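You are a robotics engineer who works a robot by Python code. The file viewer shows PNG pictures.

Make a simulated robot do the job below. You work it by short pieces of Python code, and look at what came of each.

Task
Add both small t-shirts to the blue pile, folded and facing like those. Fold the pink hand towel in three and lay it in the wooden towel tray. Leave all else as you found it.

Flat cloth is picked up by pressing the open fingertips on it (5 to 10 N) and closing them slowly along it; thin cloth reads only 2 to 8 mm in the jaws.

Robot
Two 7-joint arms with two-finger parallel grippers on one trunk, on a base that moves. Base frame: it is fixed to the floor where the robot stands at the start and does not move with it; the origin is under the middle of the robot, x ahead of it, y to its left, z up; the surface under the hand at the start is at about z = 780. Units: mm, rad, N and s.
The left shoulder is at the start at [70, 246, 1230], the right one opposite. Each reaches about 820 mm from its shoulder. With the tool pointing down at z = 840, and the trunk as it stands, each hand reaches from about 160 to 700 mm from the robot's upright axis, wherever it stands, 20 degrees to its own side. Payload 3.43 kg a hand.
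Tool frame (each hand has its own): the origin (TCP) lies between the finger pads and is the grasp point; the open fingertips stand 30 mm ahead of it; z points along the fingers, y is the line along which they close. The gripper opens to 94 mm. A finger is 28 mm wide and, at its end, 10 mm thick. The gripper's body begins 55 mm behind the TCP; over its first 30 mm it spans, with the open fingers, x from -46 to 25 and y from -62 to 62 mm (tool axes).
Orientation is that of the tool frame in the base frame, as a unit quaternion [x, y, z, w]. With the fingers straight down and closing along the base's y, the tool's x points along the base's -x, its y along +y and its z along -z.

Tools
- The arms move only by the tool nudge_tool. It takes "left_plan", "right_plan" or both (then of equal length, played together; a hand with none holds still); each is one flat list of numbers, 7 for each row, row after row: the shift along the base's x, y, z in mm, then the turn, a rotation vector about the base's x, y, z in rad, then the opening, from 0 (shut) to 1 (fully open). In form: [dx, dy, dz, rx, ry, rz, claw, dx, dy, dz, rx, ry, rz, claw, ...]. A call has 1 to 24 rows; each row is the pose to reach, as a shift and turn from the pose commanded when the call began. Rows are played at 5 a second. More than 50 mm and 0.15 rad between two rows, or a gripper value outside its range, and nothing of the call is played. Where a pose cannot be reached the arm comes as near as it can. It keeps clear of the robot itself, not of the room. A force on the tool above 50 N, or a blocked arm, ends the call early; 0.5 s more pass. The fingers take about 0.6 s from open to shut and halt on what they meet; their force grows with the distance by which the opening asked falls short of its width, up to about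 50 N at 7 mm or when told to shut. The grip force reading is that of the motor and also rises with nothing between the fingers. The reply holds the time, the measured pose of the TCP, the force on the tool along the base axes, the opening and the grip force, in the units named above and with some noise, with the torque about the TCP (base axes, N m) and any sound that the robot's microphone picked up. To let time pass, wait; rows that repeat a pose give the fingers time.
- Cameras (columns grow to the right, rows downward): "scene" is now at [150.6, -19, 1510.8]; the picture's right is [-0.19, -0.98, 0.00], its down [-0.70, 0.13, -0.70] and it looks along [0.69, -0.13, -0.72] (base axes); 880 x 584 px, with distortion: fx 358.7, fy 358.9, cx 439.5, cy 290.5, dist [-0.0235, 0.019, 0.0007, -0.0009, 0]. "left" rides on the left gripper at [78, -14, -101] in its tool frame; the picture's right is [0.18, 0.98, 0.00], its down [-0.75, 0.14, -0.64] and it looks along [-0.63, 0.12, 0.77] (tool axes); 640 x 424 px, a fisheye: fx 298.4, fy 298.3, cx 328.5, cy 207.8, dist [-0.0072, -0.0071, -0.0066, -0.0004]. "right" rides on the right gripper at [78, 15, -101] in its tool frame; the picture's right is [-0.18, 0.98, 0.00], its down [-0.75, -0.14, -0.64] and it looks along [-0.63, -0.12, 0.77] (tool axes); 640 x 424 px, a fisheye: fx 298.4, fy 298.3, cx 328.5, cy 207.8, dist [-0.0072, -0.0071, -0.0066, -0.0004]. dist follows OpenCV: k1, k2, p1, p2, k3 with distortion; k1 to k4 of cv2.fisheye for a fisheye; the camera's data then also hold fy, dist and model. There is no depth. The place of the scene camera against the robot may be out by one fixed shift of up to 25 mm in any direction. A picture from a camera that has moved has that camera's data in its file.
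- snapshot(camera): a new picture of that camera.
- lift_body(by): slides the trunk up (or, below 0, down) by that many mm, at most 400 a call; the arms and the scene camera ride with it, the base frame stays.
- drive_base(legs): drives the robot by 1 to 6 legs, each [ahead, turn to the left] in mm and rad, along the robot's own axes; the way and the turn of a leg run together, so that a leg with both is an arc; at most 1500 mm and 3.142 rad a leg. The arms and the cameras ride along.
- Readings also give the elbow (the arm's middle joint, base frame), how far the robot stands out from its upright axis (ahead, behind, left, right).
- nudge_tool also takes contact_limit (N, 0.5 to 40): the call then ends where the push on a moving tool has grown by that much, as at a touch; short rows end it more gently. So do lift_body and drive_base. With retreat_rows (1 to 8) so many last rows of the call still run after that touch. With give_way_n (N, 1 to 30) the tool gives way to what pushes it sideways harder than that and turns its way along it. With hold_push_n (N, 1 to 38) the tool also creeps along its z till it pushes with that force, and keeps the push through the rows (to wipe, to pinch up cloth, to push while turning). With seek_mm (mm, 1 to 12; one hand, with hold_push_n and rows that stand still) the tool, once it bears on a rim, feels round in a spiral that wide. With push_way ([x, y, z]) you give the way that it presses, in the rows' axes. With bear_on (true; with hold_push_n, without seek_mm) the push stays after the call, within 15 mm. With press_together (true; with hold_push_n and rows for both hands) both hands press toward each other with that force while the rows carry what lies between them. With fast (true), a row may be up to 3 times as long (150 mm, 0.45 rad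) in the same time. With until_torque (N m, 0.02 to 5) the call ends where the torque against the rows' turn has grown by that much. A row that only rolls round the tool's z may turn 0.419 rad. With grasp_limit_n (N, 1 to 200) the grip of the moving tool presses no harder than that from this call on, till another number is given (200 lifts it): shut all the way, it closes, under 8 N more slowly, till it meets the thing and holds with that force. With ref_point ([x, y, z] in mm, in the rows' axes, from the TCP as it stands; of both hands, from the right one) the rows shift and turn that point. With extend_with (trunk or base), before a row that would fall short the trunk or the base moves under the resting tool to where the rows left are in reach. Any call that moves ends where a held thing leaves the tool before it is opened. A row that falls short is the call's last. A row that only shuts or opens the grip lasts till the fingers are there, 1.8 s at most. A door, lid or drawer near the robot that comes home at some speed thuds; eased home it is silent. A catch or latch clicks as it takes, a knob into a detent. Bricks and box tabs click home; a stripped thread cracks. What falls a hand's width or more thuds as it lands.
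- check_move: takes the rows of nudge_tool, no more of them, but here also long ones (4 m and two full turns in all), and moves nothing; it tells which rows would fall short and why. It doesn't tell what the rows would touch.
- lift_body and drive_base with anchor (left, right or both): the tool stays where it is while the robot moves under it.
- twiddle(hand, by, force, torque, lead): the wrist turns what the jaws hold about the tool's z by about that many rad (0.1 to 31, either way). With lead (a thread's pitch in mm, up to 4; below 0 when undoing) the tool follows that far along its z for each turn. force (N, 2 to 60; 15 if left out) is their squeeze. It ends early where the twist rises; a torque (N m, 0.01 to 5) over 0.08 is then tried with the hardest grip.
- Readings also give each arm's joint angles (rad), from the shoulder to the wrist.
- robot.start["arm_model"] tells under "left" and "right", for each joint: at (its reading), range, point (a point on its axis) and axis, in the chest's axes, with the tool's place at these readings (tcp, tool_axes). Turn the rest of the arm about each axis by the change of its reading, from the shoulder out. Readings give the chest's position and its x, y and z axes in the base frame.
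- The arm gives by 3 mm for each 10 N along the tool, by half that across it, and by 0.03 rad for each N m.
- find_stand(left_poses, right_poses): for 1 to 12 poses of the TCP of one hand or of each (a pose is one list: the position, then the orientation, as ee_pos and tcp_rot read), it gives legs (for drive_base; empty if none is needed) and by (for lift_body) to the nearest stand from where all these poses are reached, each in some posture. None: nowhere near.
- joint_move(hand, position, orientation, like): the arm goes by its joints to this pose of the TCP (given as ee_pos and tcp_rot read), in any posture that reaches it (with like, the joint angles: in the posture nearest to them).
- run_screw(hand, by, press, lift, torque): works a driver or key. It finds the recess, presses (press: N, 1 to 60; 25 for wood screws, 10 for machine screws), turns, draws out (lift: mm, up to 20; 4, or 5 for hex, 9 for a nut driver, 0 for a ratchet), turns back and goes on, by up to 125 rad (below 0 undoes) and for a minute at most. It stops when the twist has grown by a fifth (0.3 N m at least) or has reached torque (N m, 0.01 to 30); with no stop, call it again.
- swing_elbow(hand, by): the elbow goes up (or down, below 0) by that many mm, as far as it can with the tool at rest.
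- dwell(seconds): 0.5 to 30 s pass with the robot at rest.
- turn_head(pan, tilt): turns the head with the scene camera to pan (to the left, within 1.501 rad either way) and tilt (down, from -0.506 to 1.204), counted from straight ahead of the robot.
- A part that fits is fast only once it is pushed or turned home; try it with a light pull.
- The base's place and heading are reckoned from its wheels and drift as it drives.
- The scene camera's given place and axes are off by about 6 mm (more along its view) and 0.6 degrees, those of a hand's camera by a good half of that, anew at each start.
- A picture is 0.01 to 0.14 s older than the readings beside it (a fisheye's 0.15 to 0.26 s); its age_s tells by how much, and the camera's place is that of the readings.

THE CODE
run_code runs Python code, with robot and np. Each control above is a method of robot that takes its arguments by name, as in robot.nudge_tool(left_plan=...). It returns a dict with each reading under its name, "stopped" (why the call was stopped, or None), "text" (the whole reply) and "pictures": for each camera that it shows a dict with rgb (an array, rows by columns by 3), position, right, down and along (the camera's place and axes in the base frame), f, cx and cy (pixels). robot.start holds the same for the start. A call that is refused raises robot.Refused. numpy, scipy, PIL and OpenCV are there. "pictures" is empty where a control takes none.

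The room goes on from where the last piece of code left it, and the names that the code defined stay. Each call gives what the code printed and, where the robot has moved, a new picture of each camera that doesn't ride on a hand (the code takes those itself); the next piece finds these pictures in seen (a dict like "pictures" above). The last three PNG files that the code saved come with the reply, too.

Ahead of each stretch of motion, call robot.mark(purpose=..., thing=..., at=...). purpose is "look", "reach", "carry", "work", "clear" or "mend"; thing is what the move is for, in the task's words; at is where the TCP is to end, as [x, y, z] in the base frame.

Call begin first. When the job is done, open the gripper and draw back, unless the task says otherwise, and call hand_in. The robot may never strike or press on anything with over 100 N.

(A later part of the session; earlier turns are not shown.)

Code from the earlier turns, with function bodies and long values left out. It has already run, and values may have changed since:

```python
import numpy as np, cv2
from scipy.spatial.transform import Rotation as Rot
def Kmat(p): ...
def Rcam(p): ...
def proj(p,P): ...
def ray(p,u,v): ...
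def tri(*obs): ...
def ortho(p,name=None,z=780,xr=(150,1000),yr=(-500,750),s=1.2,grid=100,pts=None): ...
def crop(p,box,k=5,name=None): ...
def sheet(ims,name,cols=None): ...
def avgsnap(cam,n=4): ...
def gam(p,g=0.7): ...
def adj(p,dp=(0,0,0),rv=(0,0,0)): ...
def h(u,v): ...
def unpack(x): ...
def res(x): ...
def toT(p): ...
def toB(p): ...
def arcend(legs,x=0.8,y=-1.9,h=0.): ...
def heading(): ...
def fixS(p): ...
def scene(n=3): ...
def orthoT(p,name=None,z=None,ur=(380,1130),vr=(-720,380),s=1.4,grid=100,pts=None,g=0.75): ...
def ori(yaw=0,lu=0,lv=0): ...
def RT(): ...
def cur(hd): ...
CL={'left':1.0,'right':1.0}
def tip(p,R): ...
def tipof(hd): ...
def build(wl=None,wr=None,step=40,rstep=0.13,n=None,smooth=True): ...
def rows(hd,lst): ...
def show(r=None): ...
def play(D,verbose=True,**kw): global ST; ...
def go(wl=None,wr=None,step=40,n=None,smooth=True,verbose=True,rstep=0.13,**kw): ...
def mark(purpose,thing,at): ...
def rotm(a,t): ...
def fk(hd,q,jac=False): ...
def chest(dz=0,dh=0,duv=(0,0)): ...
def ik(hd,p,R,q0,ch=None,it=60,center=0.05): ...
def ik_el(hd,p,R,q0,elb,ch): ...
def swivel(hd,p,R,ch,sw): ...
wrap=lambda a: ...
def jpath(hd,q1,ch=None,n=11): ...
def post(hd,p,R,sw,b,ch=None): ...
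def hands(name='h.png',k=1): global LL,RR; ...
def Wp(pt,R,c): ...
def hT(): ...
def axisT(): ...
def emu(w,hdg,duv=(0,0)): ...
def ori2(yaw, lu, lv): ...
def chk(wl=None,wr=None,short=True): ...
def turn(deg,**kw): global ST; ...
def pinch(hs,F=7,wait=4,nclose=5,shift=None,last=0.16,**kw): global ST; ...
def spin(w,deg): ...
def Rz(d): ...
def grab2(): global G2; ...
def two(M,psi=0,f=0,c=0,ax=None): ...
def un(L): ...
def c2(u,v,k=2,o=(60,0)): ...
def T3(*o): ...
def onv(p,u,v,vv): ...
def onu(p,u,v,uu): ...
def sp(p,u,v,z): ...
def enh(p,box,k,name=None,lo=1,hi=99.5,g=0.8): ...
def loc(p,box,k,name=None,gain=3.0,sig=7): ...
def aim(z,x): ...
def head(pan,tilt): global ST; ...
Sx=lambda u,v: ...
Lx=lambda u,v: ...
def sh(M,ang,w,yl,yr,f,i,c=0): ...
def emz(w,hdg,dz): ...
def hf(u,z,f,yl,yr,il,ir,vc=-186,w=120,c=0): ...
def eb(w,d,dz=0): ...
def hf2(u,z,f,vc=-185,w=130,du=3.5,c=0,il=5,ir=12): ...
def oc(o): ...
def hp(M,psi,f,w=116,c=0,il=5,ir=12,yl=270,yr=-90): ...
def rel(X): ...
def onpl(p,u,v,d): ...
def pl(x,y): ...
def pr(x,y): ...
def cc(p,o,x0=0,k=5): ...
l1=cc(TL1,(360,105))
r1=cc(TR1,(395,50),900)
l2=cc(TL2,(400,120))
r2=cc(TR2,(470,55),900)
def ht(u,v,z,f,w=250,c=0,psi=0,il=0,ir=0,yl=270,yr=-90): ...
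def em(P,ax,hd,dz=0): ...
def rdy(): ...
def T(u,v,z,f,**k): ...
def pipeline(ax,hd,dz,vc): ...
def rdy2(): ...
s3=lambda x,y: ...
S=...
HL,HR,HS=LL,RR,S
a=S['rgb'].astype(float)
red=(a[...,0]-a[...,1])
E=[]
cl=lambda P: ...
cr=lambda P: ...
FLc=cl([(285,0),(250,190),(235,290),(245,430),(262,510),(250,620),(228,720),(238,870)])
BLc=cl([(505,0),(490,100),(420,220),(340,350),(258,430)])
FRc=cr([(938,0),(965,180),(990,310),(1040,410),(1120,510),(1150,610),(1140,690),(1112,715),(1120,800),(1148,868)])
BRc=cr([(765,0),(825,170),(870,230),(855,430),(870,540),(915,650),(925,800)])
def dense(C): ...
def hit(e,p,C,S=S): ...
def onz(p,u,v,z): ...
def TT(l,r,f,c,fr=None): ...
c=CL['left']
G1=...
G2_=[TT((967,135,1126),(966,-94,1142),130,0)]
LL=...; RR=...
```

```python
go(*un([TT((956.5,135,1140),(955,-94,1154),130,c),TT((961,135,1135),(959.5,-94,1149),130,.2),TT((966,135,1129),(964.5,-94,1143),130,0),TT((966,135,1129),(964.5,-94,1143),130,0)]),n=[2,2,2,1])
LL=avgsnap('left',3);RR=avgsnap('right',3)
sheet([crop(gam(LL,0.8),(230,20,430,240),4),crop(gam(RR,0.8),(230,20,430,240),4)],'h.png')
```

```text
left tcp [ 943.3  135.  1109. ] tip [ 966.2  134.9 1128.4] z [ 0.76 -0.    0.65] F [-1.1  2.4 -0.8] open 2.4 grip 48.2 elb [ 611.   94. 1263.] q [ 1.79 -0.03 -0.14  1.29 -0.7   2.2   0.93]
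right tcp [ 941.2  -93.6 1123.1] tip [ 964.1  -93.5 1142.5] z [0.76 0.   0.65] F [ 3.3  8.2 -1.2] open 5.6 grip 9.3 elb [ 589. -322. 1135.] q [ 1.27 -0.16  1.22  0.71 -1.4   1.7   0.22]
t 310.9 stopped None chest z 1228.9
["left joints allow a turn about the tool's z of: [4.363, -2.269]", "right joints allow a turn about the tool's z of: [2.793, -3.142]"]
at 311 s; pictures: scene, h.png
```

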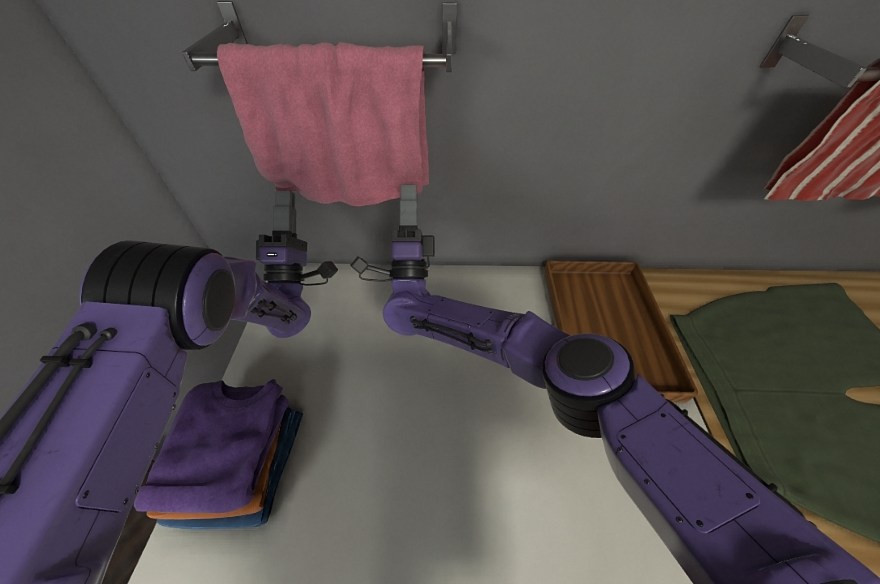

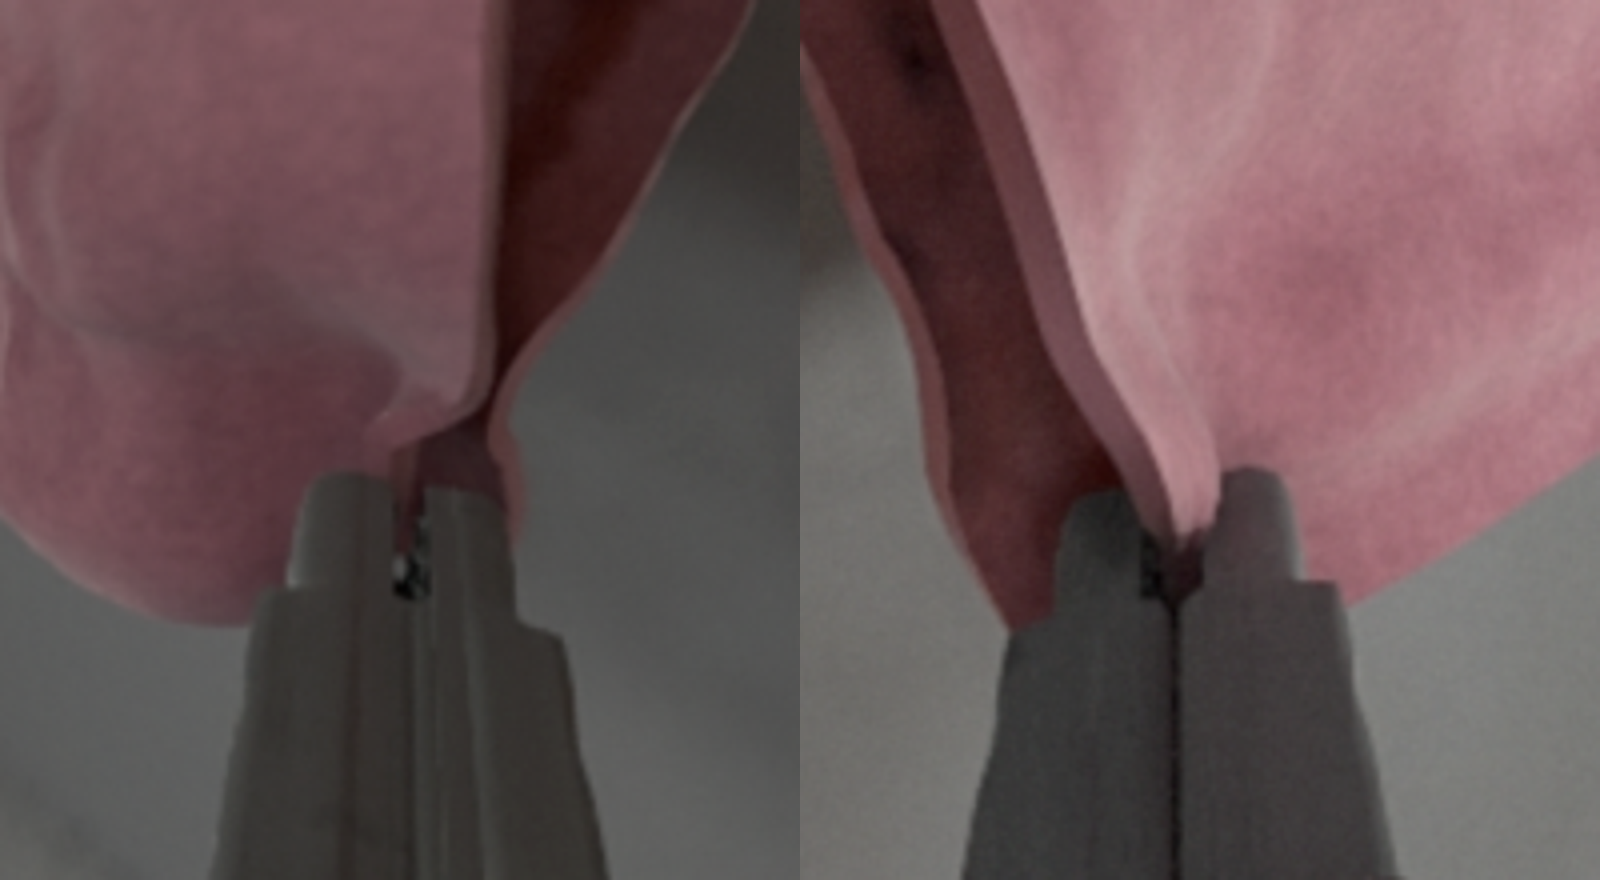

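```python
PO=[TT((925,135,1138),(924,-95,1146),118,0),TT((870,132,1150),(870,-102,1152),98,0),T(775,0,1160,62,w=236),T(700,-25,1150,32,w=236)]
PO2=[T(640,-55,1120,12,w=236),T(600,-75,1085,3,w=236)]
mark('carry','pink hand towel (off the rail)',(600,-75,1115))
if chk(*un(PO+PO2)):
    go(*un(PO),step=26,rstep=0.12)
    S=scene(2);hands('h.png',1)
```

```text
every row is in reach
left tcp [ 684.1   92.5 1176.6] tip [ 700.    92.4 1151.2] z [ 0.53 -0.   -0.85] F [ 0.1  1.2 -0.3] open 2.4 grip 48.7 elb [ 391.  367. 1310.] q [ 2.59  1.28  0.92  2.41  1.04  1.6  -0.96]
right tcp [ 683.7 -142.7 1175.8] tip [ 699.6 -142.7 1150.3] z [ 0.53  0.   -0.85] F [0.8 1.1 0.6] open 5.4 grip 8.7 elb [ 608. -456. 1220.] q [ 1.5   0.31  1.95  2.04  0.05  2.56 -1.09]
t 316.4 stopped None chest z 1229.4
["left joints allow a turn about the tool's z of: [2.094, -4.014]", "right joints allow a turn about the tool's z of: [4.363, -2.618]"]
at 317 s; pictures: scene, h.png
```

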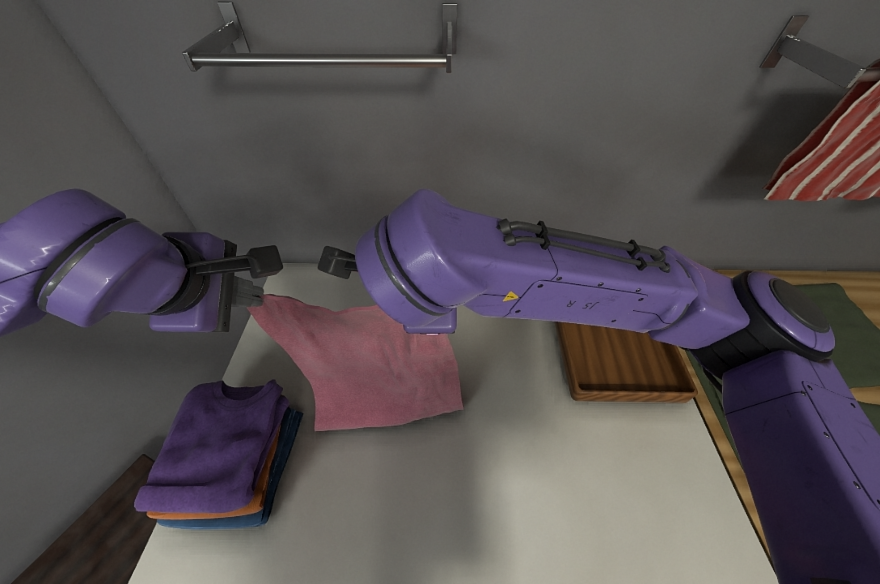

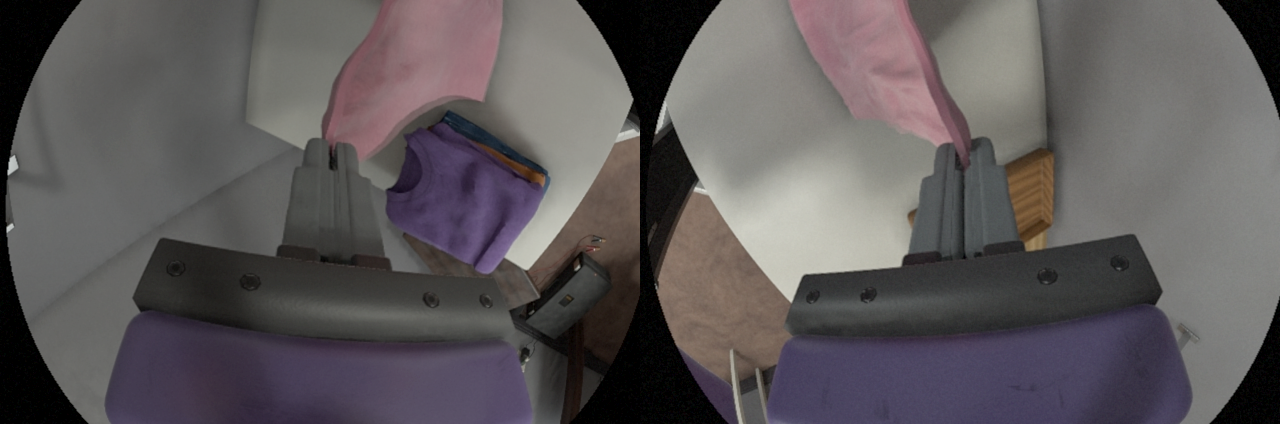

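```python
S=scene(4);LL=avgsnap('left',3);RR=avgsnap('right',3)
crop(gam(S,0.75),(230,270,490,450),5,'s.png')
sheet([crop(gam(LL,0.8),(300,0,520,200),4),crop(gam(RR,0.8),(130,0,350,200),4)],'h.png')
print(onz(S,315,431,783),onz(S,463,410,783),onz(LL,484,101,783),onz(RR,212,116,783))
print(T3((S,315,431),(LL,484,101)),T3((S,463,410),(RR,212,116)))
# arc length of the hanging edge as it was on the rail
cur_=[hit(e,HL,FLc,HS) for e in E[:20]]+[hit(e,HR,FRc,HS) for e in E[-19:]]
print([(c[0].tolist(),float(c[1])) for c in cur_[12:26]])
```

```text
[650.  98. 783.] [ 695. -198.  783.] [641.  98. 783.] [ 689. -200.  783.]
(array([642.,  92., 806.]), [1.3, 1.5]) (array([ 688., -196.,  799.]), [0.4, 0.4])
[([944.0, 81.0, 1114.0], 0.0), ([944.0, 76.0, 1114.0], 0.2), ([945.0, 70.0, 1115.0], 0.4), ([946.0, 65.0, 1115.0], 0.4), ([946.0, 59.0, 1116.0], 0.2), ([948.0, 55.0, 1115.0], 8.9), ([950.0, 49.0, 1115.0], 17.5), ([953.0, 45.0, 1115.0], 25.5), ([950.0, -11.0, 1117.0], 2.9), ([950.0, -16.0, 1116.0], 0.4), ([951.0, -22.0, 1116.0], 0.5), ([952.0, -27.0, 1116.0], 0.4), ([952.0, -32.0, 1117.0], 0.1), ([954.0, -38.0, 1117.0], 0.1)]
at 319 s; pictures: s.png, h.png
```

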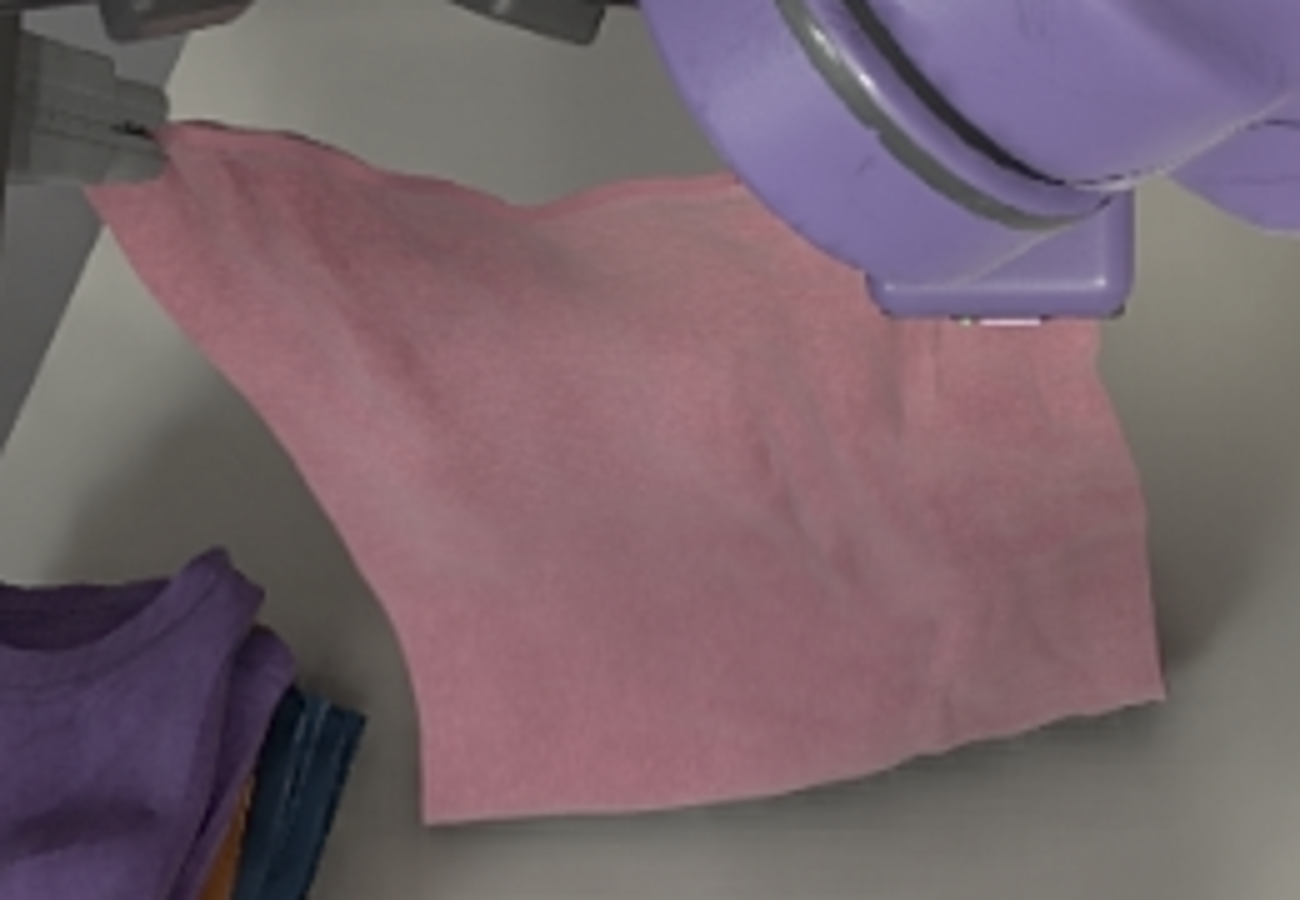

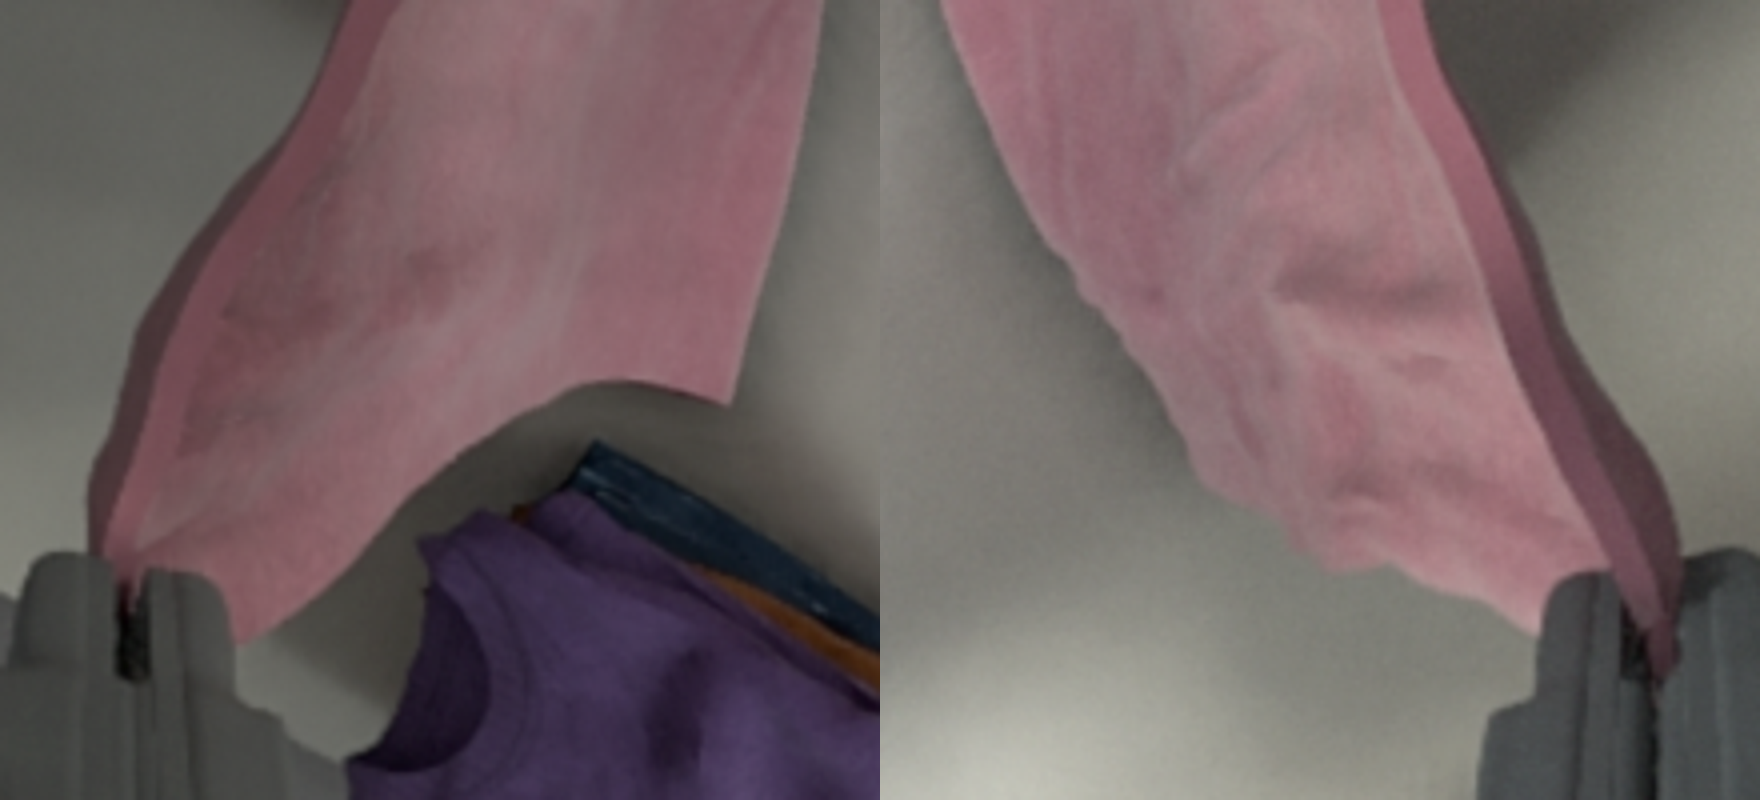

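```python
VC=-170
HG=[T(745,-70,1225,42,w=242),T(810,-125,1275,53,w=247),T(885,VC,1285,62,w=250)]
LY=[T(880,VC,1240,58,w=250),T(720,VC,1090,25,w=250),T(575,VC,945,-8,w=250),T(660,VC,900,-25,w=250),T(725,VC,800,-35,w=250)]
mark('carry','pink hand towel (to the table)',(860,VC,1300))
if chk(*un(HG+LY)):
    go(*un(HG),step=26,rstep=0.12)
    S=scene(3);LL=avgsnap('left',3);RR=avgsnap('right',3);sheet([crop(gam(p),(0,0,640,424),1) for p in(LL,RR)],'h.png')
```

```text
every row is in reach
left tcp [ 859.3  -44.9 1298.2] tip [ 885.7  -44.9 1284. ] z [ 0.88 -0.   -0.47] F [-1.   1.  -0.9] open 2.2 grip 47.7 elb [ 509.  237. 1403.] q [ 2.37  0.59  1.13  1.84  0.79  1.27 -0.52]
right tcp [ 859.  -294.8 1298.6] tip [ 885.5 -294.8 1284.5] z [ 0.88 -0.   -0.47] F [1.  4.4 0.3] open 5.4 grip 8.5 elb [ 571. -548. 1203.] q [ 1.39  0.63  2.24  1.9  -0.    1.93 -1.28]
t 323.0 stopped None chest z 1230.1
["left joints allow a turn about the tool's z of: [2.793, -4.712]", "right joints allow a turn about the tool's z of: [4.538, -2.793]"]
at 323 s; pictures: scene, h.png
```

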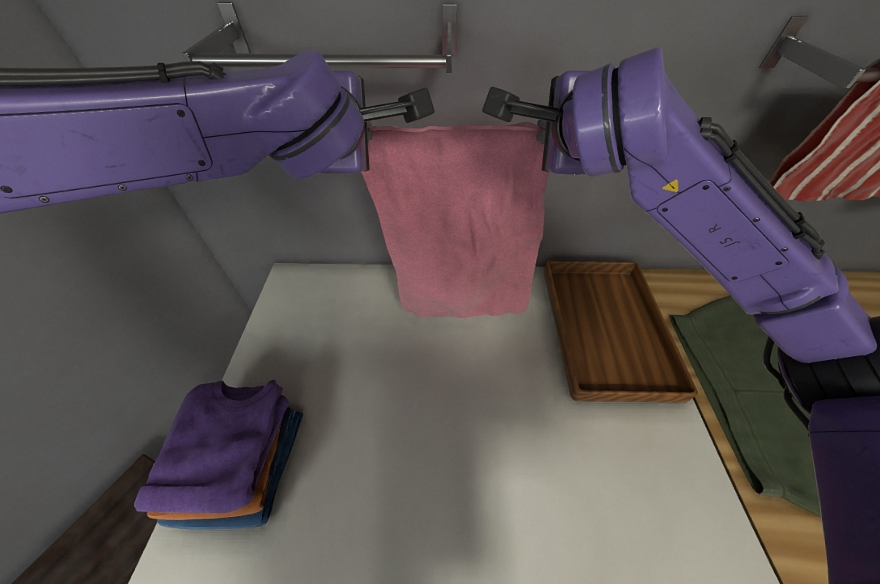

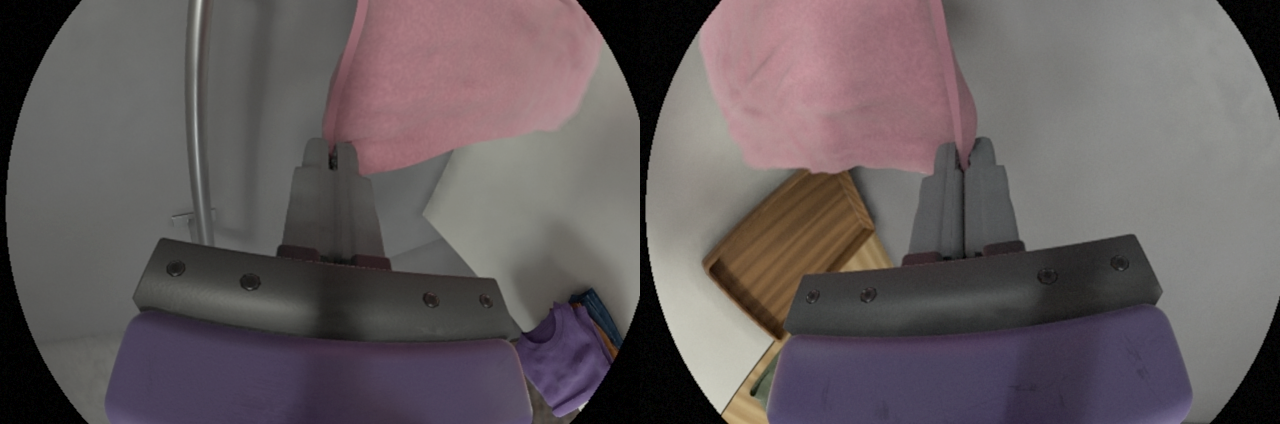

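```python
crop(gam(S,0.75),(350,110,570,335),5,'s.png')
sheet([crop(gam(LL,0.8),(480,0,640,160),5),crop(gam(RR,0.8),(40,20,200,180),5)],'h.png')
print(T3((S,402,308),(LL,558,129)),T3((S,526,311),(RR,107,165)))
```

```text
(array([910., -59., 848.]), [1.2, 1.6]) (array([ 892., -340.,  861.]), [1.4, 1.8])
at 323 s; pictures: s.png, h.png
```

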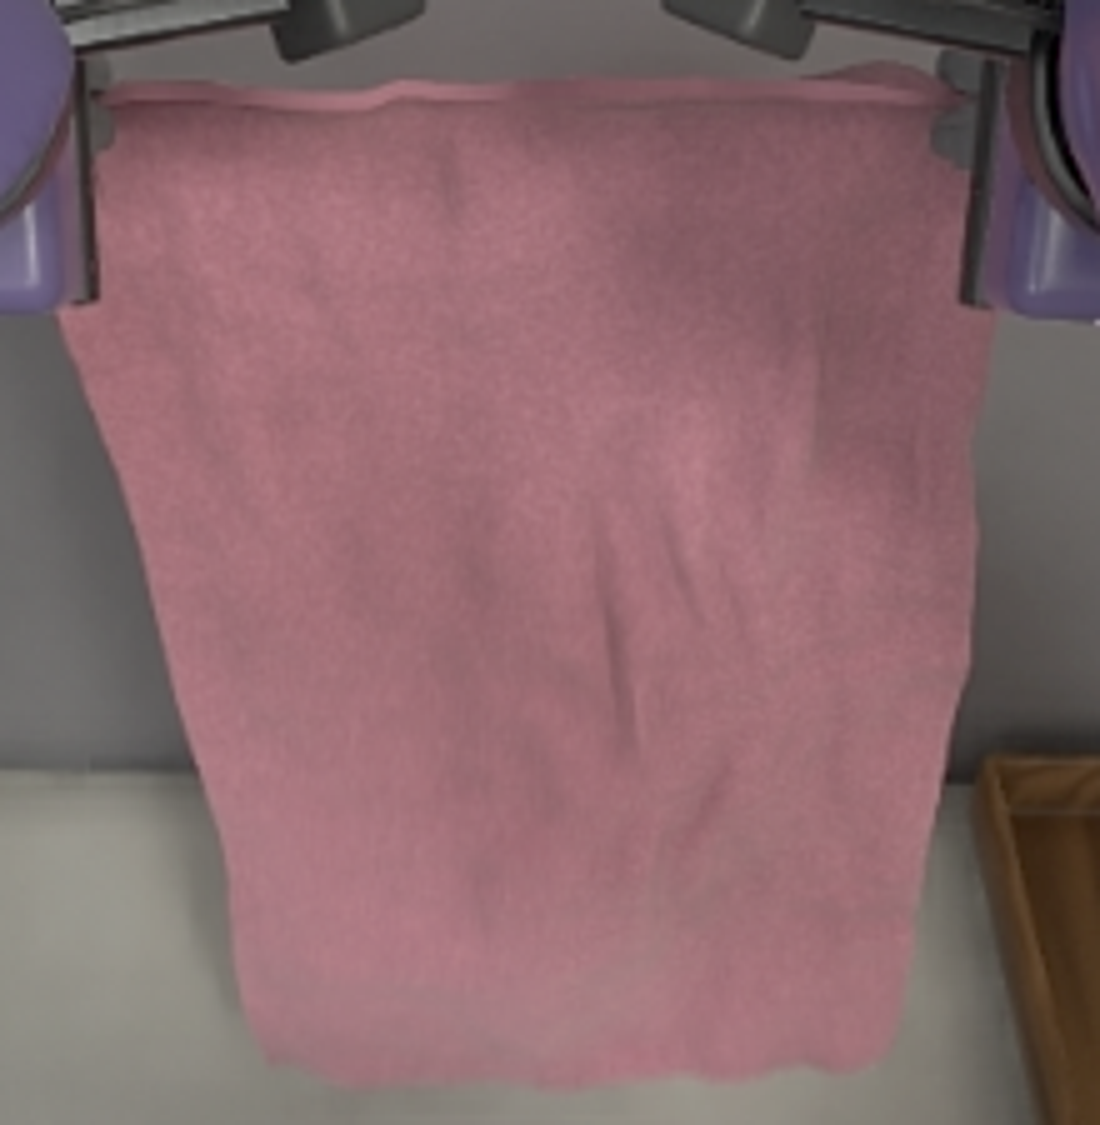

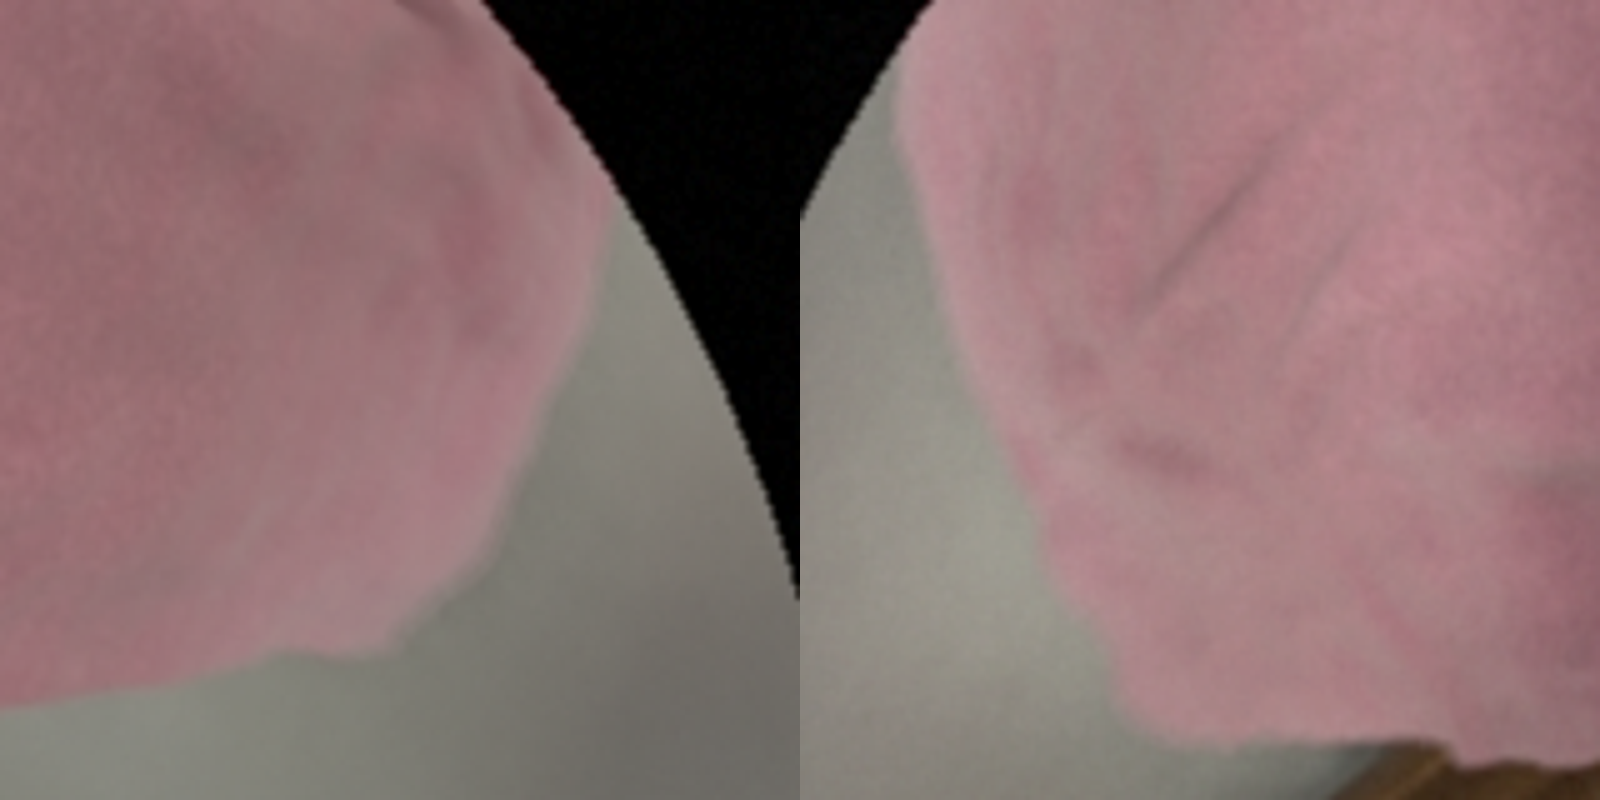

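```python
S=scene(3);LL=avgsnap('left',3);RR=avgsnap('right',3)
crop(gam(S,0.75),(350,110,570,335),5,'s.png')
sheet([crop(gam(LL,0.8),(480,0,640,160),5),crop(gam(RR,0.8),(40,20,200,180),5)],'h.png')
```

```text
at 326 s; pictures: s.png, h.png
```

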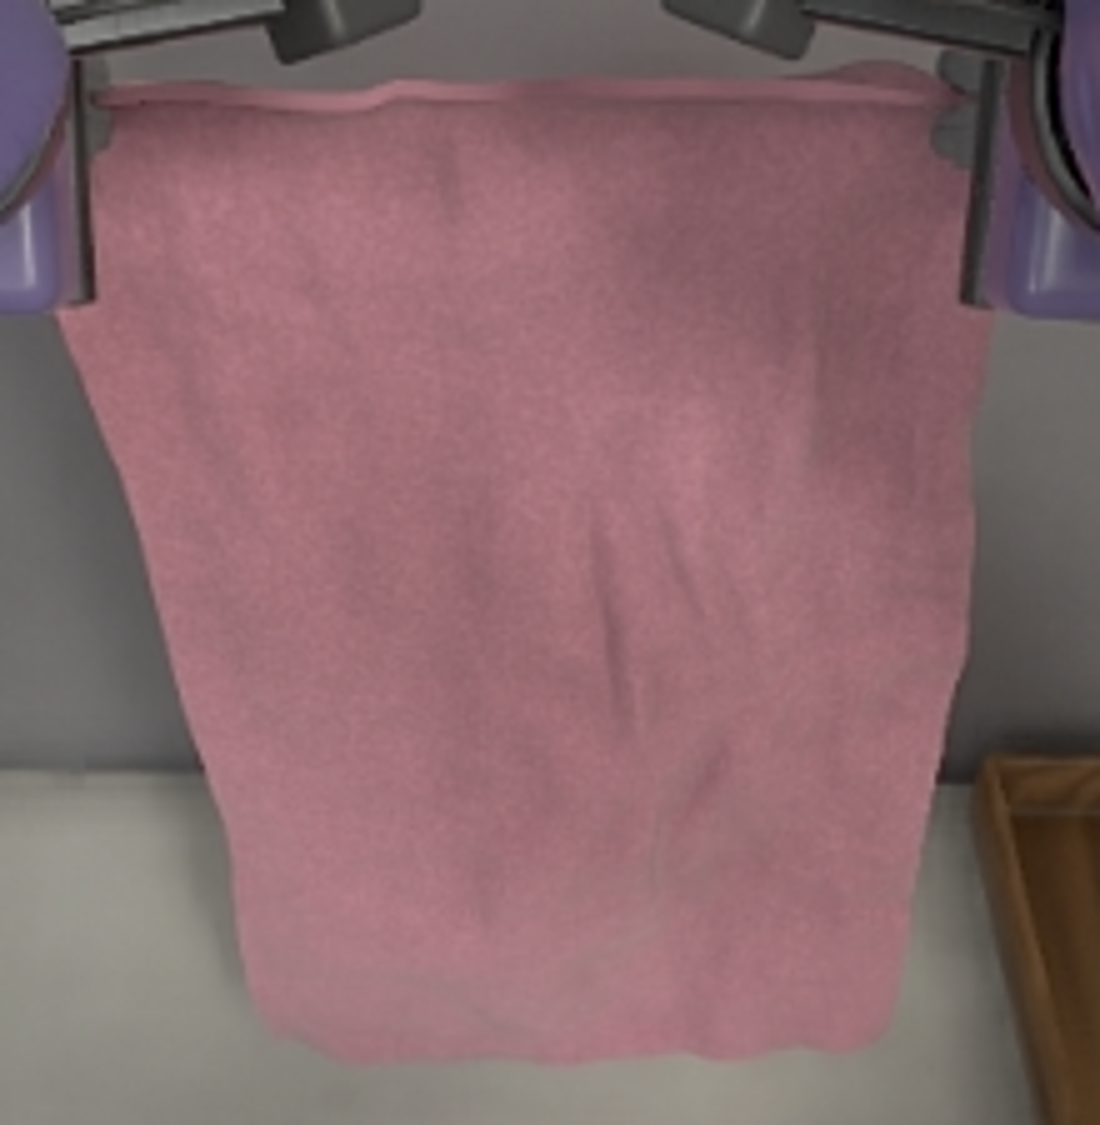

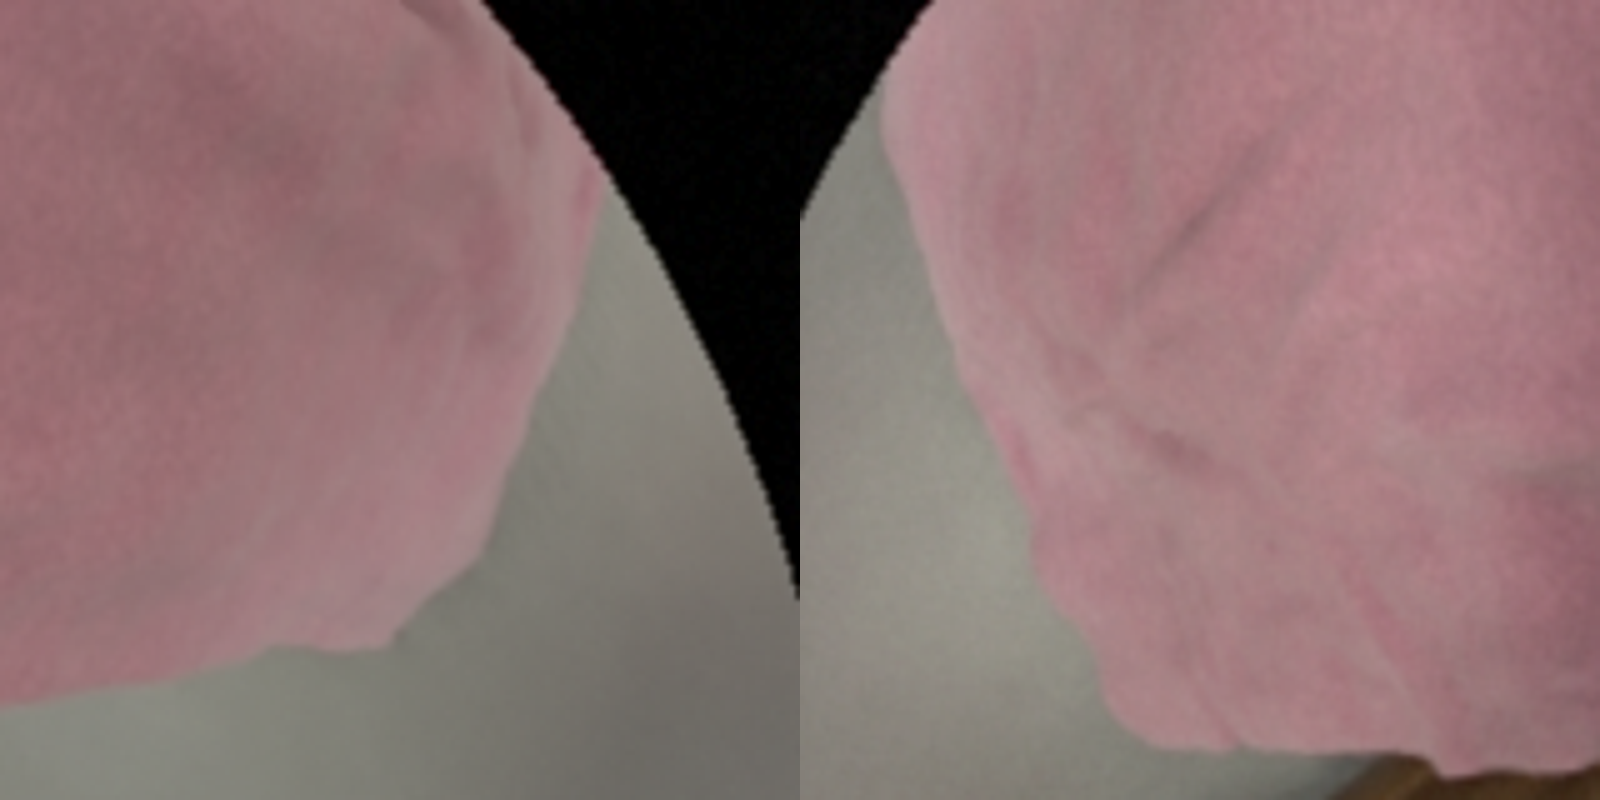

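```python
print(T3((S,405,316),(LL,558,130)),T3((S,526,318),(RR,106,166)))
for u in(880,895,910): print(u,onu(S,405,316,u),onu(S,420,322,u),onu(S,465,322,u),onu(S,526,318,u),'|',onu(LL,558,130,u),onu(RR,106,166,u))
print(onu(S,362,172,892),onu(S,549,172,892),onu(S,397,290,895),onu(S,533,290,895))
```

```text
(array([920., -56., 804.]), [3.5, 4.4]) (array([ 898., -347.,  827.]), [1.1, 1.4])
880 [880. -71. 857.] [ 880. -104.  834.] [ 880. -206.  835.] [ 880. -343.  852.] | [880. -68. 959.] [ 880. -326.  906.]
895 [895. -69. 837.] [ 895. -102.  813.] [ 895. -208.  814.] [ 895. -349.  831.] | [895. -61. 901.] [ 895. -342.  840.]
910 [910. -66. 816.] [ 910. -101.  792.] [ 910. -210.  793.] [ 910. -355.  810.] | [910. -53. 844.] [ 910. -358.  774.]
[ 892.  -31. 1210.] [ 892. -313. 1211.] [895. -58. 930.] [ 895. -345.  932.]
at 326 s; pictures: none, as the robot has not moved
```

```python
def TW(u,z,f,dr=(0,-14),vc=VC,w=252,c=0):
    return TT((u,vc+w/2,z),(u+dr[0],vc-w/2,z+dr[1]),f,c)
LY=[TW(880,1266,60),TW(850,1235,55),TW(790,1176,42),TW(720,1105,25),TW(650,1032,8),TW(590,970,-5)]
LY2=[TW(562,940,-10),TW(600,922,-18,(-4,-13)),TW(660,885,-27,(-10,-10)),TW(695,835,-33,(-13,-4)),TW(705,800,-36,(-14,0))]
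mark('work','pink hand towel: lay out and fold first third',(722,VC,825))
if chk(*un(LY+LY2)):
    go(*un(LY),step=25,rstep=0.12)
    S=scene(3);orthoT(S,'o.png',z=784,ur=(480,1000),vr=(-450,100),s=2,grid=50);hands('h.png',1)
```

```text
every row is in reach
left tcp [592.2 -43.8 999.9] tip [589.7 -43.6 970. ] z [-0.08  0.   -1.  ] F [0.3 0.1 0.7] open 2.4 grip 47.7 elb [ 546.  260. 1316.] q [ 2.    0.69  1.04  2.26  1.36  1.4  -0.54]
right tcp [ 592.3 -296.3  986. ] tip [ 589.9 -296.2  956.1] z [-0.08  0.   -1.  ] F [ 0.7  0.6 -0.3] open 5.2 grip 8.6 elb [ 487. -601. 1103.] q [ 0.83  0.87  2.11  2.32  0.4   2.34 -1.14]
t 330.6 stopped None chest z 1230.1
["left joints allow a turn about the tool's z of: [2.443, -3.665]", "right joints allow a turn about the tool's z of: [4.538, -2.094]"]
at 331 s; pictures: scene, o.png, h.png
```

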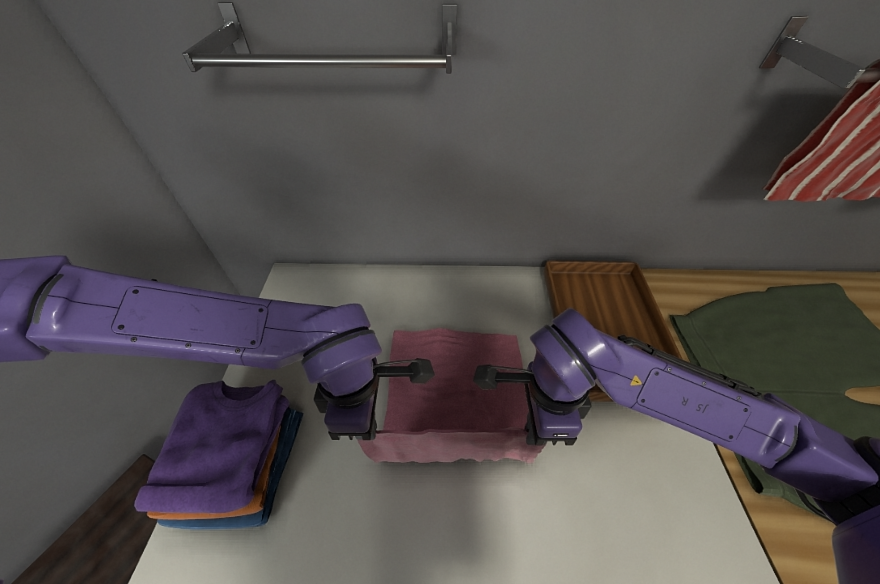

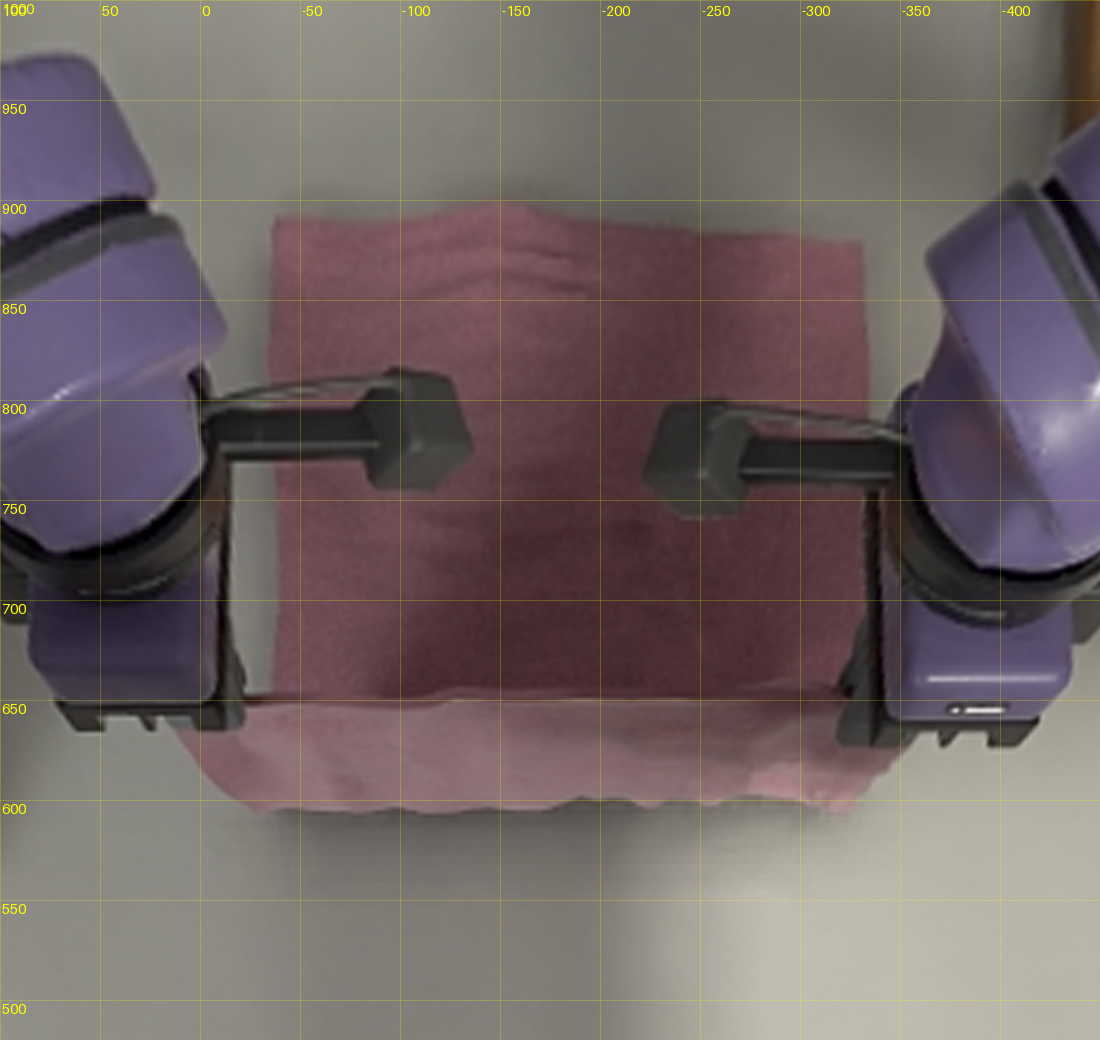

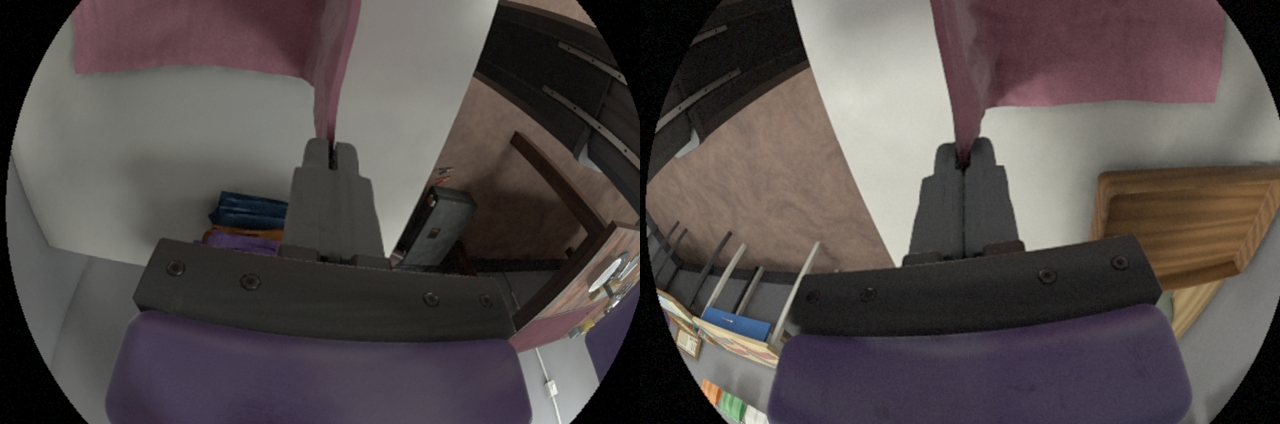

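```python
LY2=[TW(565,938,-10,vc=-174,w=253),TW(600,920,-18,(-4,-13),-177,254),TW(658,884,-27,(-10,-10),-180,255),TW(694,836,-34,(-13,-4),-182,255),TW(705,803,-38,(-14,0),-182,255)]
if chk(*un(LY2)):
    go(*un(LY2),step=22,rstep=0.12)
    S=scene(3);orthoT(S,'o.png',z=787,ur=(480,1000),vr=(-450,100),s=2,grid=50);hands('h.png',1)
```

```text
every row is in reach
left tcp [724.3 -54.9 826.9] tip [705.8 -55.  803.2] z [-0.61 -0.   -0.79] F [-0.7 -1.5  1.2] open 2.4 grip 48.5 elb [ 603.  100. 1157.] q [ 1.38  0.09  0.93  0.81  1.73  1.84 -1.61]
right tcp [ 709.5 -310.   827. ] tip [ 691.  -310.   803.4] z [-0.62  0.   -0.79] F [ 1.8  2.6 -1.7] open 5.2 grip 8.5 elb [ 558. -482. 1081.] q [ 0.98  0.4   1.81  1.05  0.65  2.31 -1.77]
t 333.9 stopped None chest z 1230.2
["left joints allow a turn about the tool's z of: [1.396, -4.712]", "right joints allow a turn about the tool's z of: [5.236, -1.396]"]
at 334 s; pictures: scene, o.png, h.png
```

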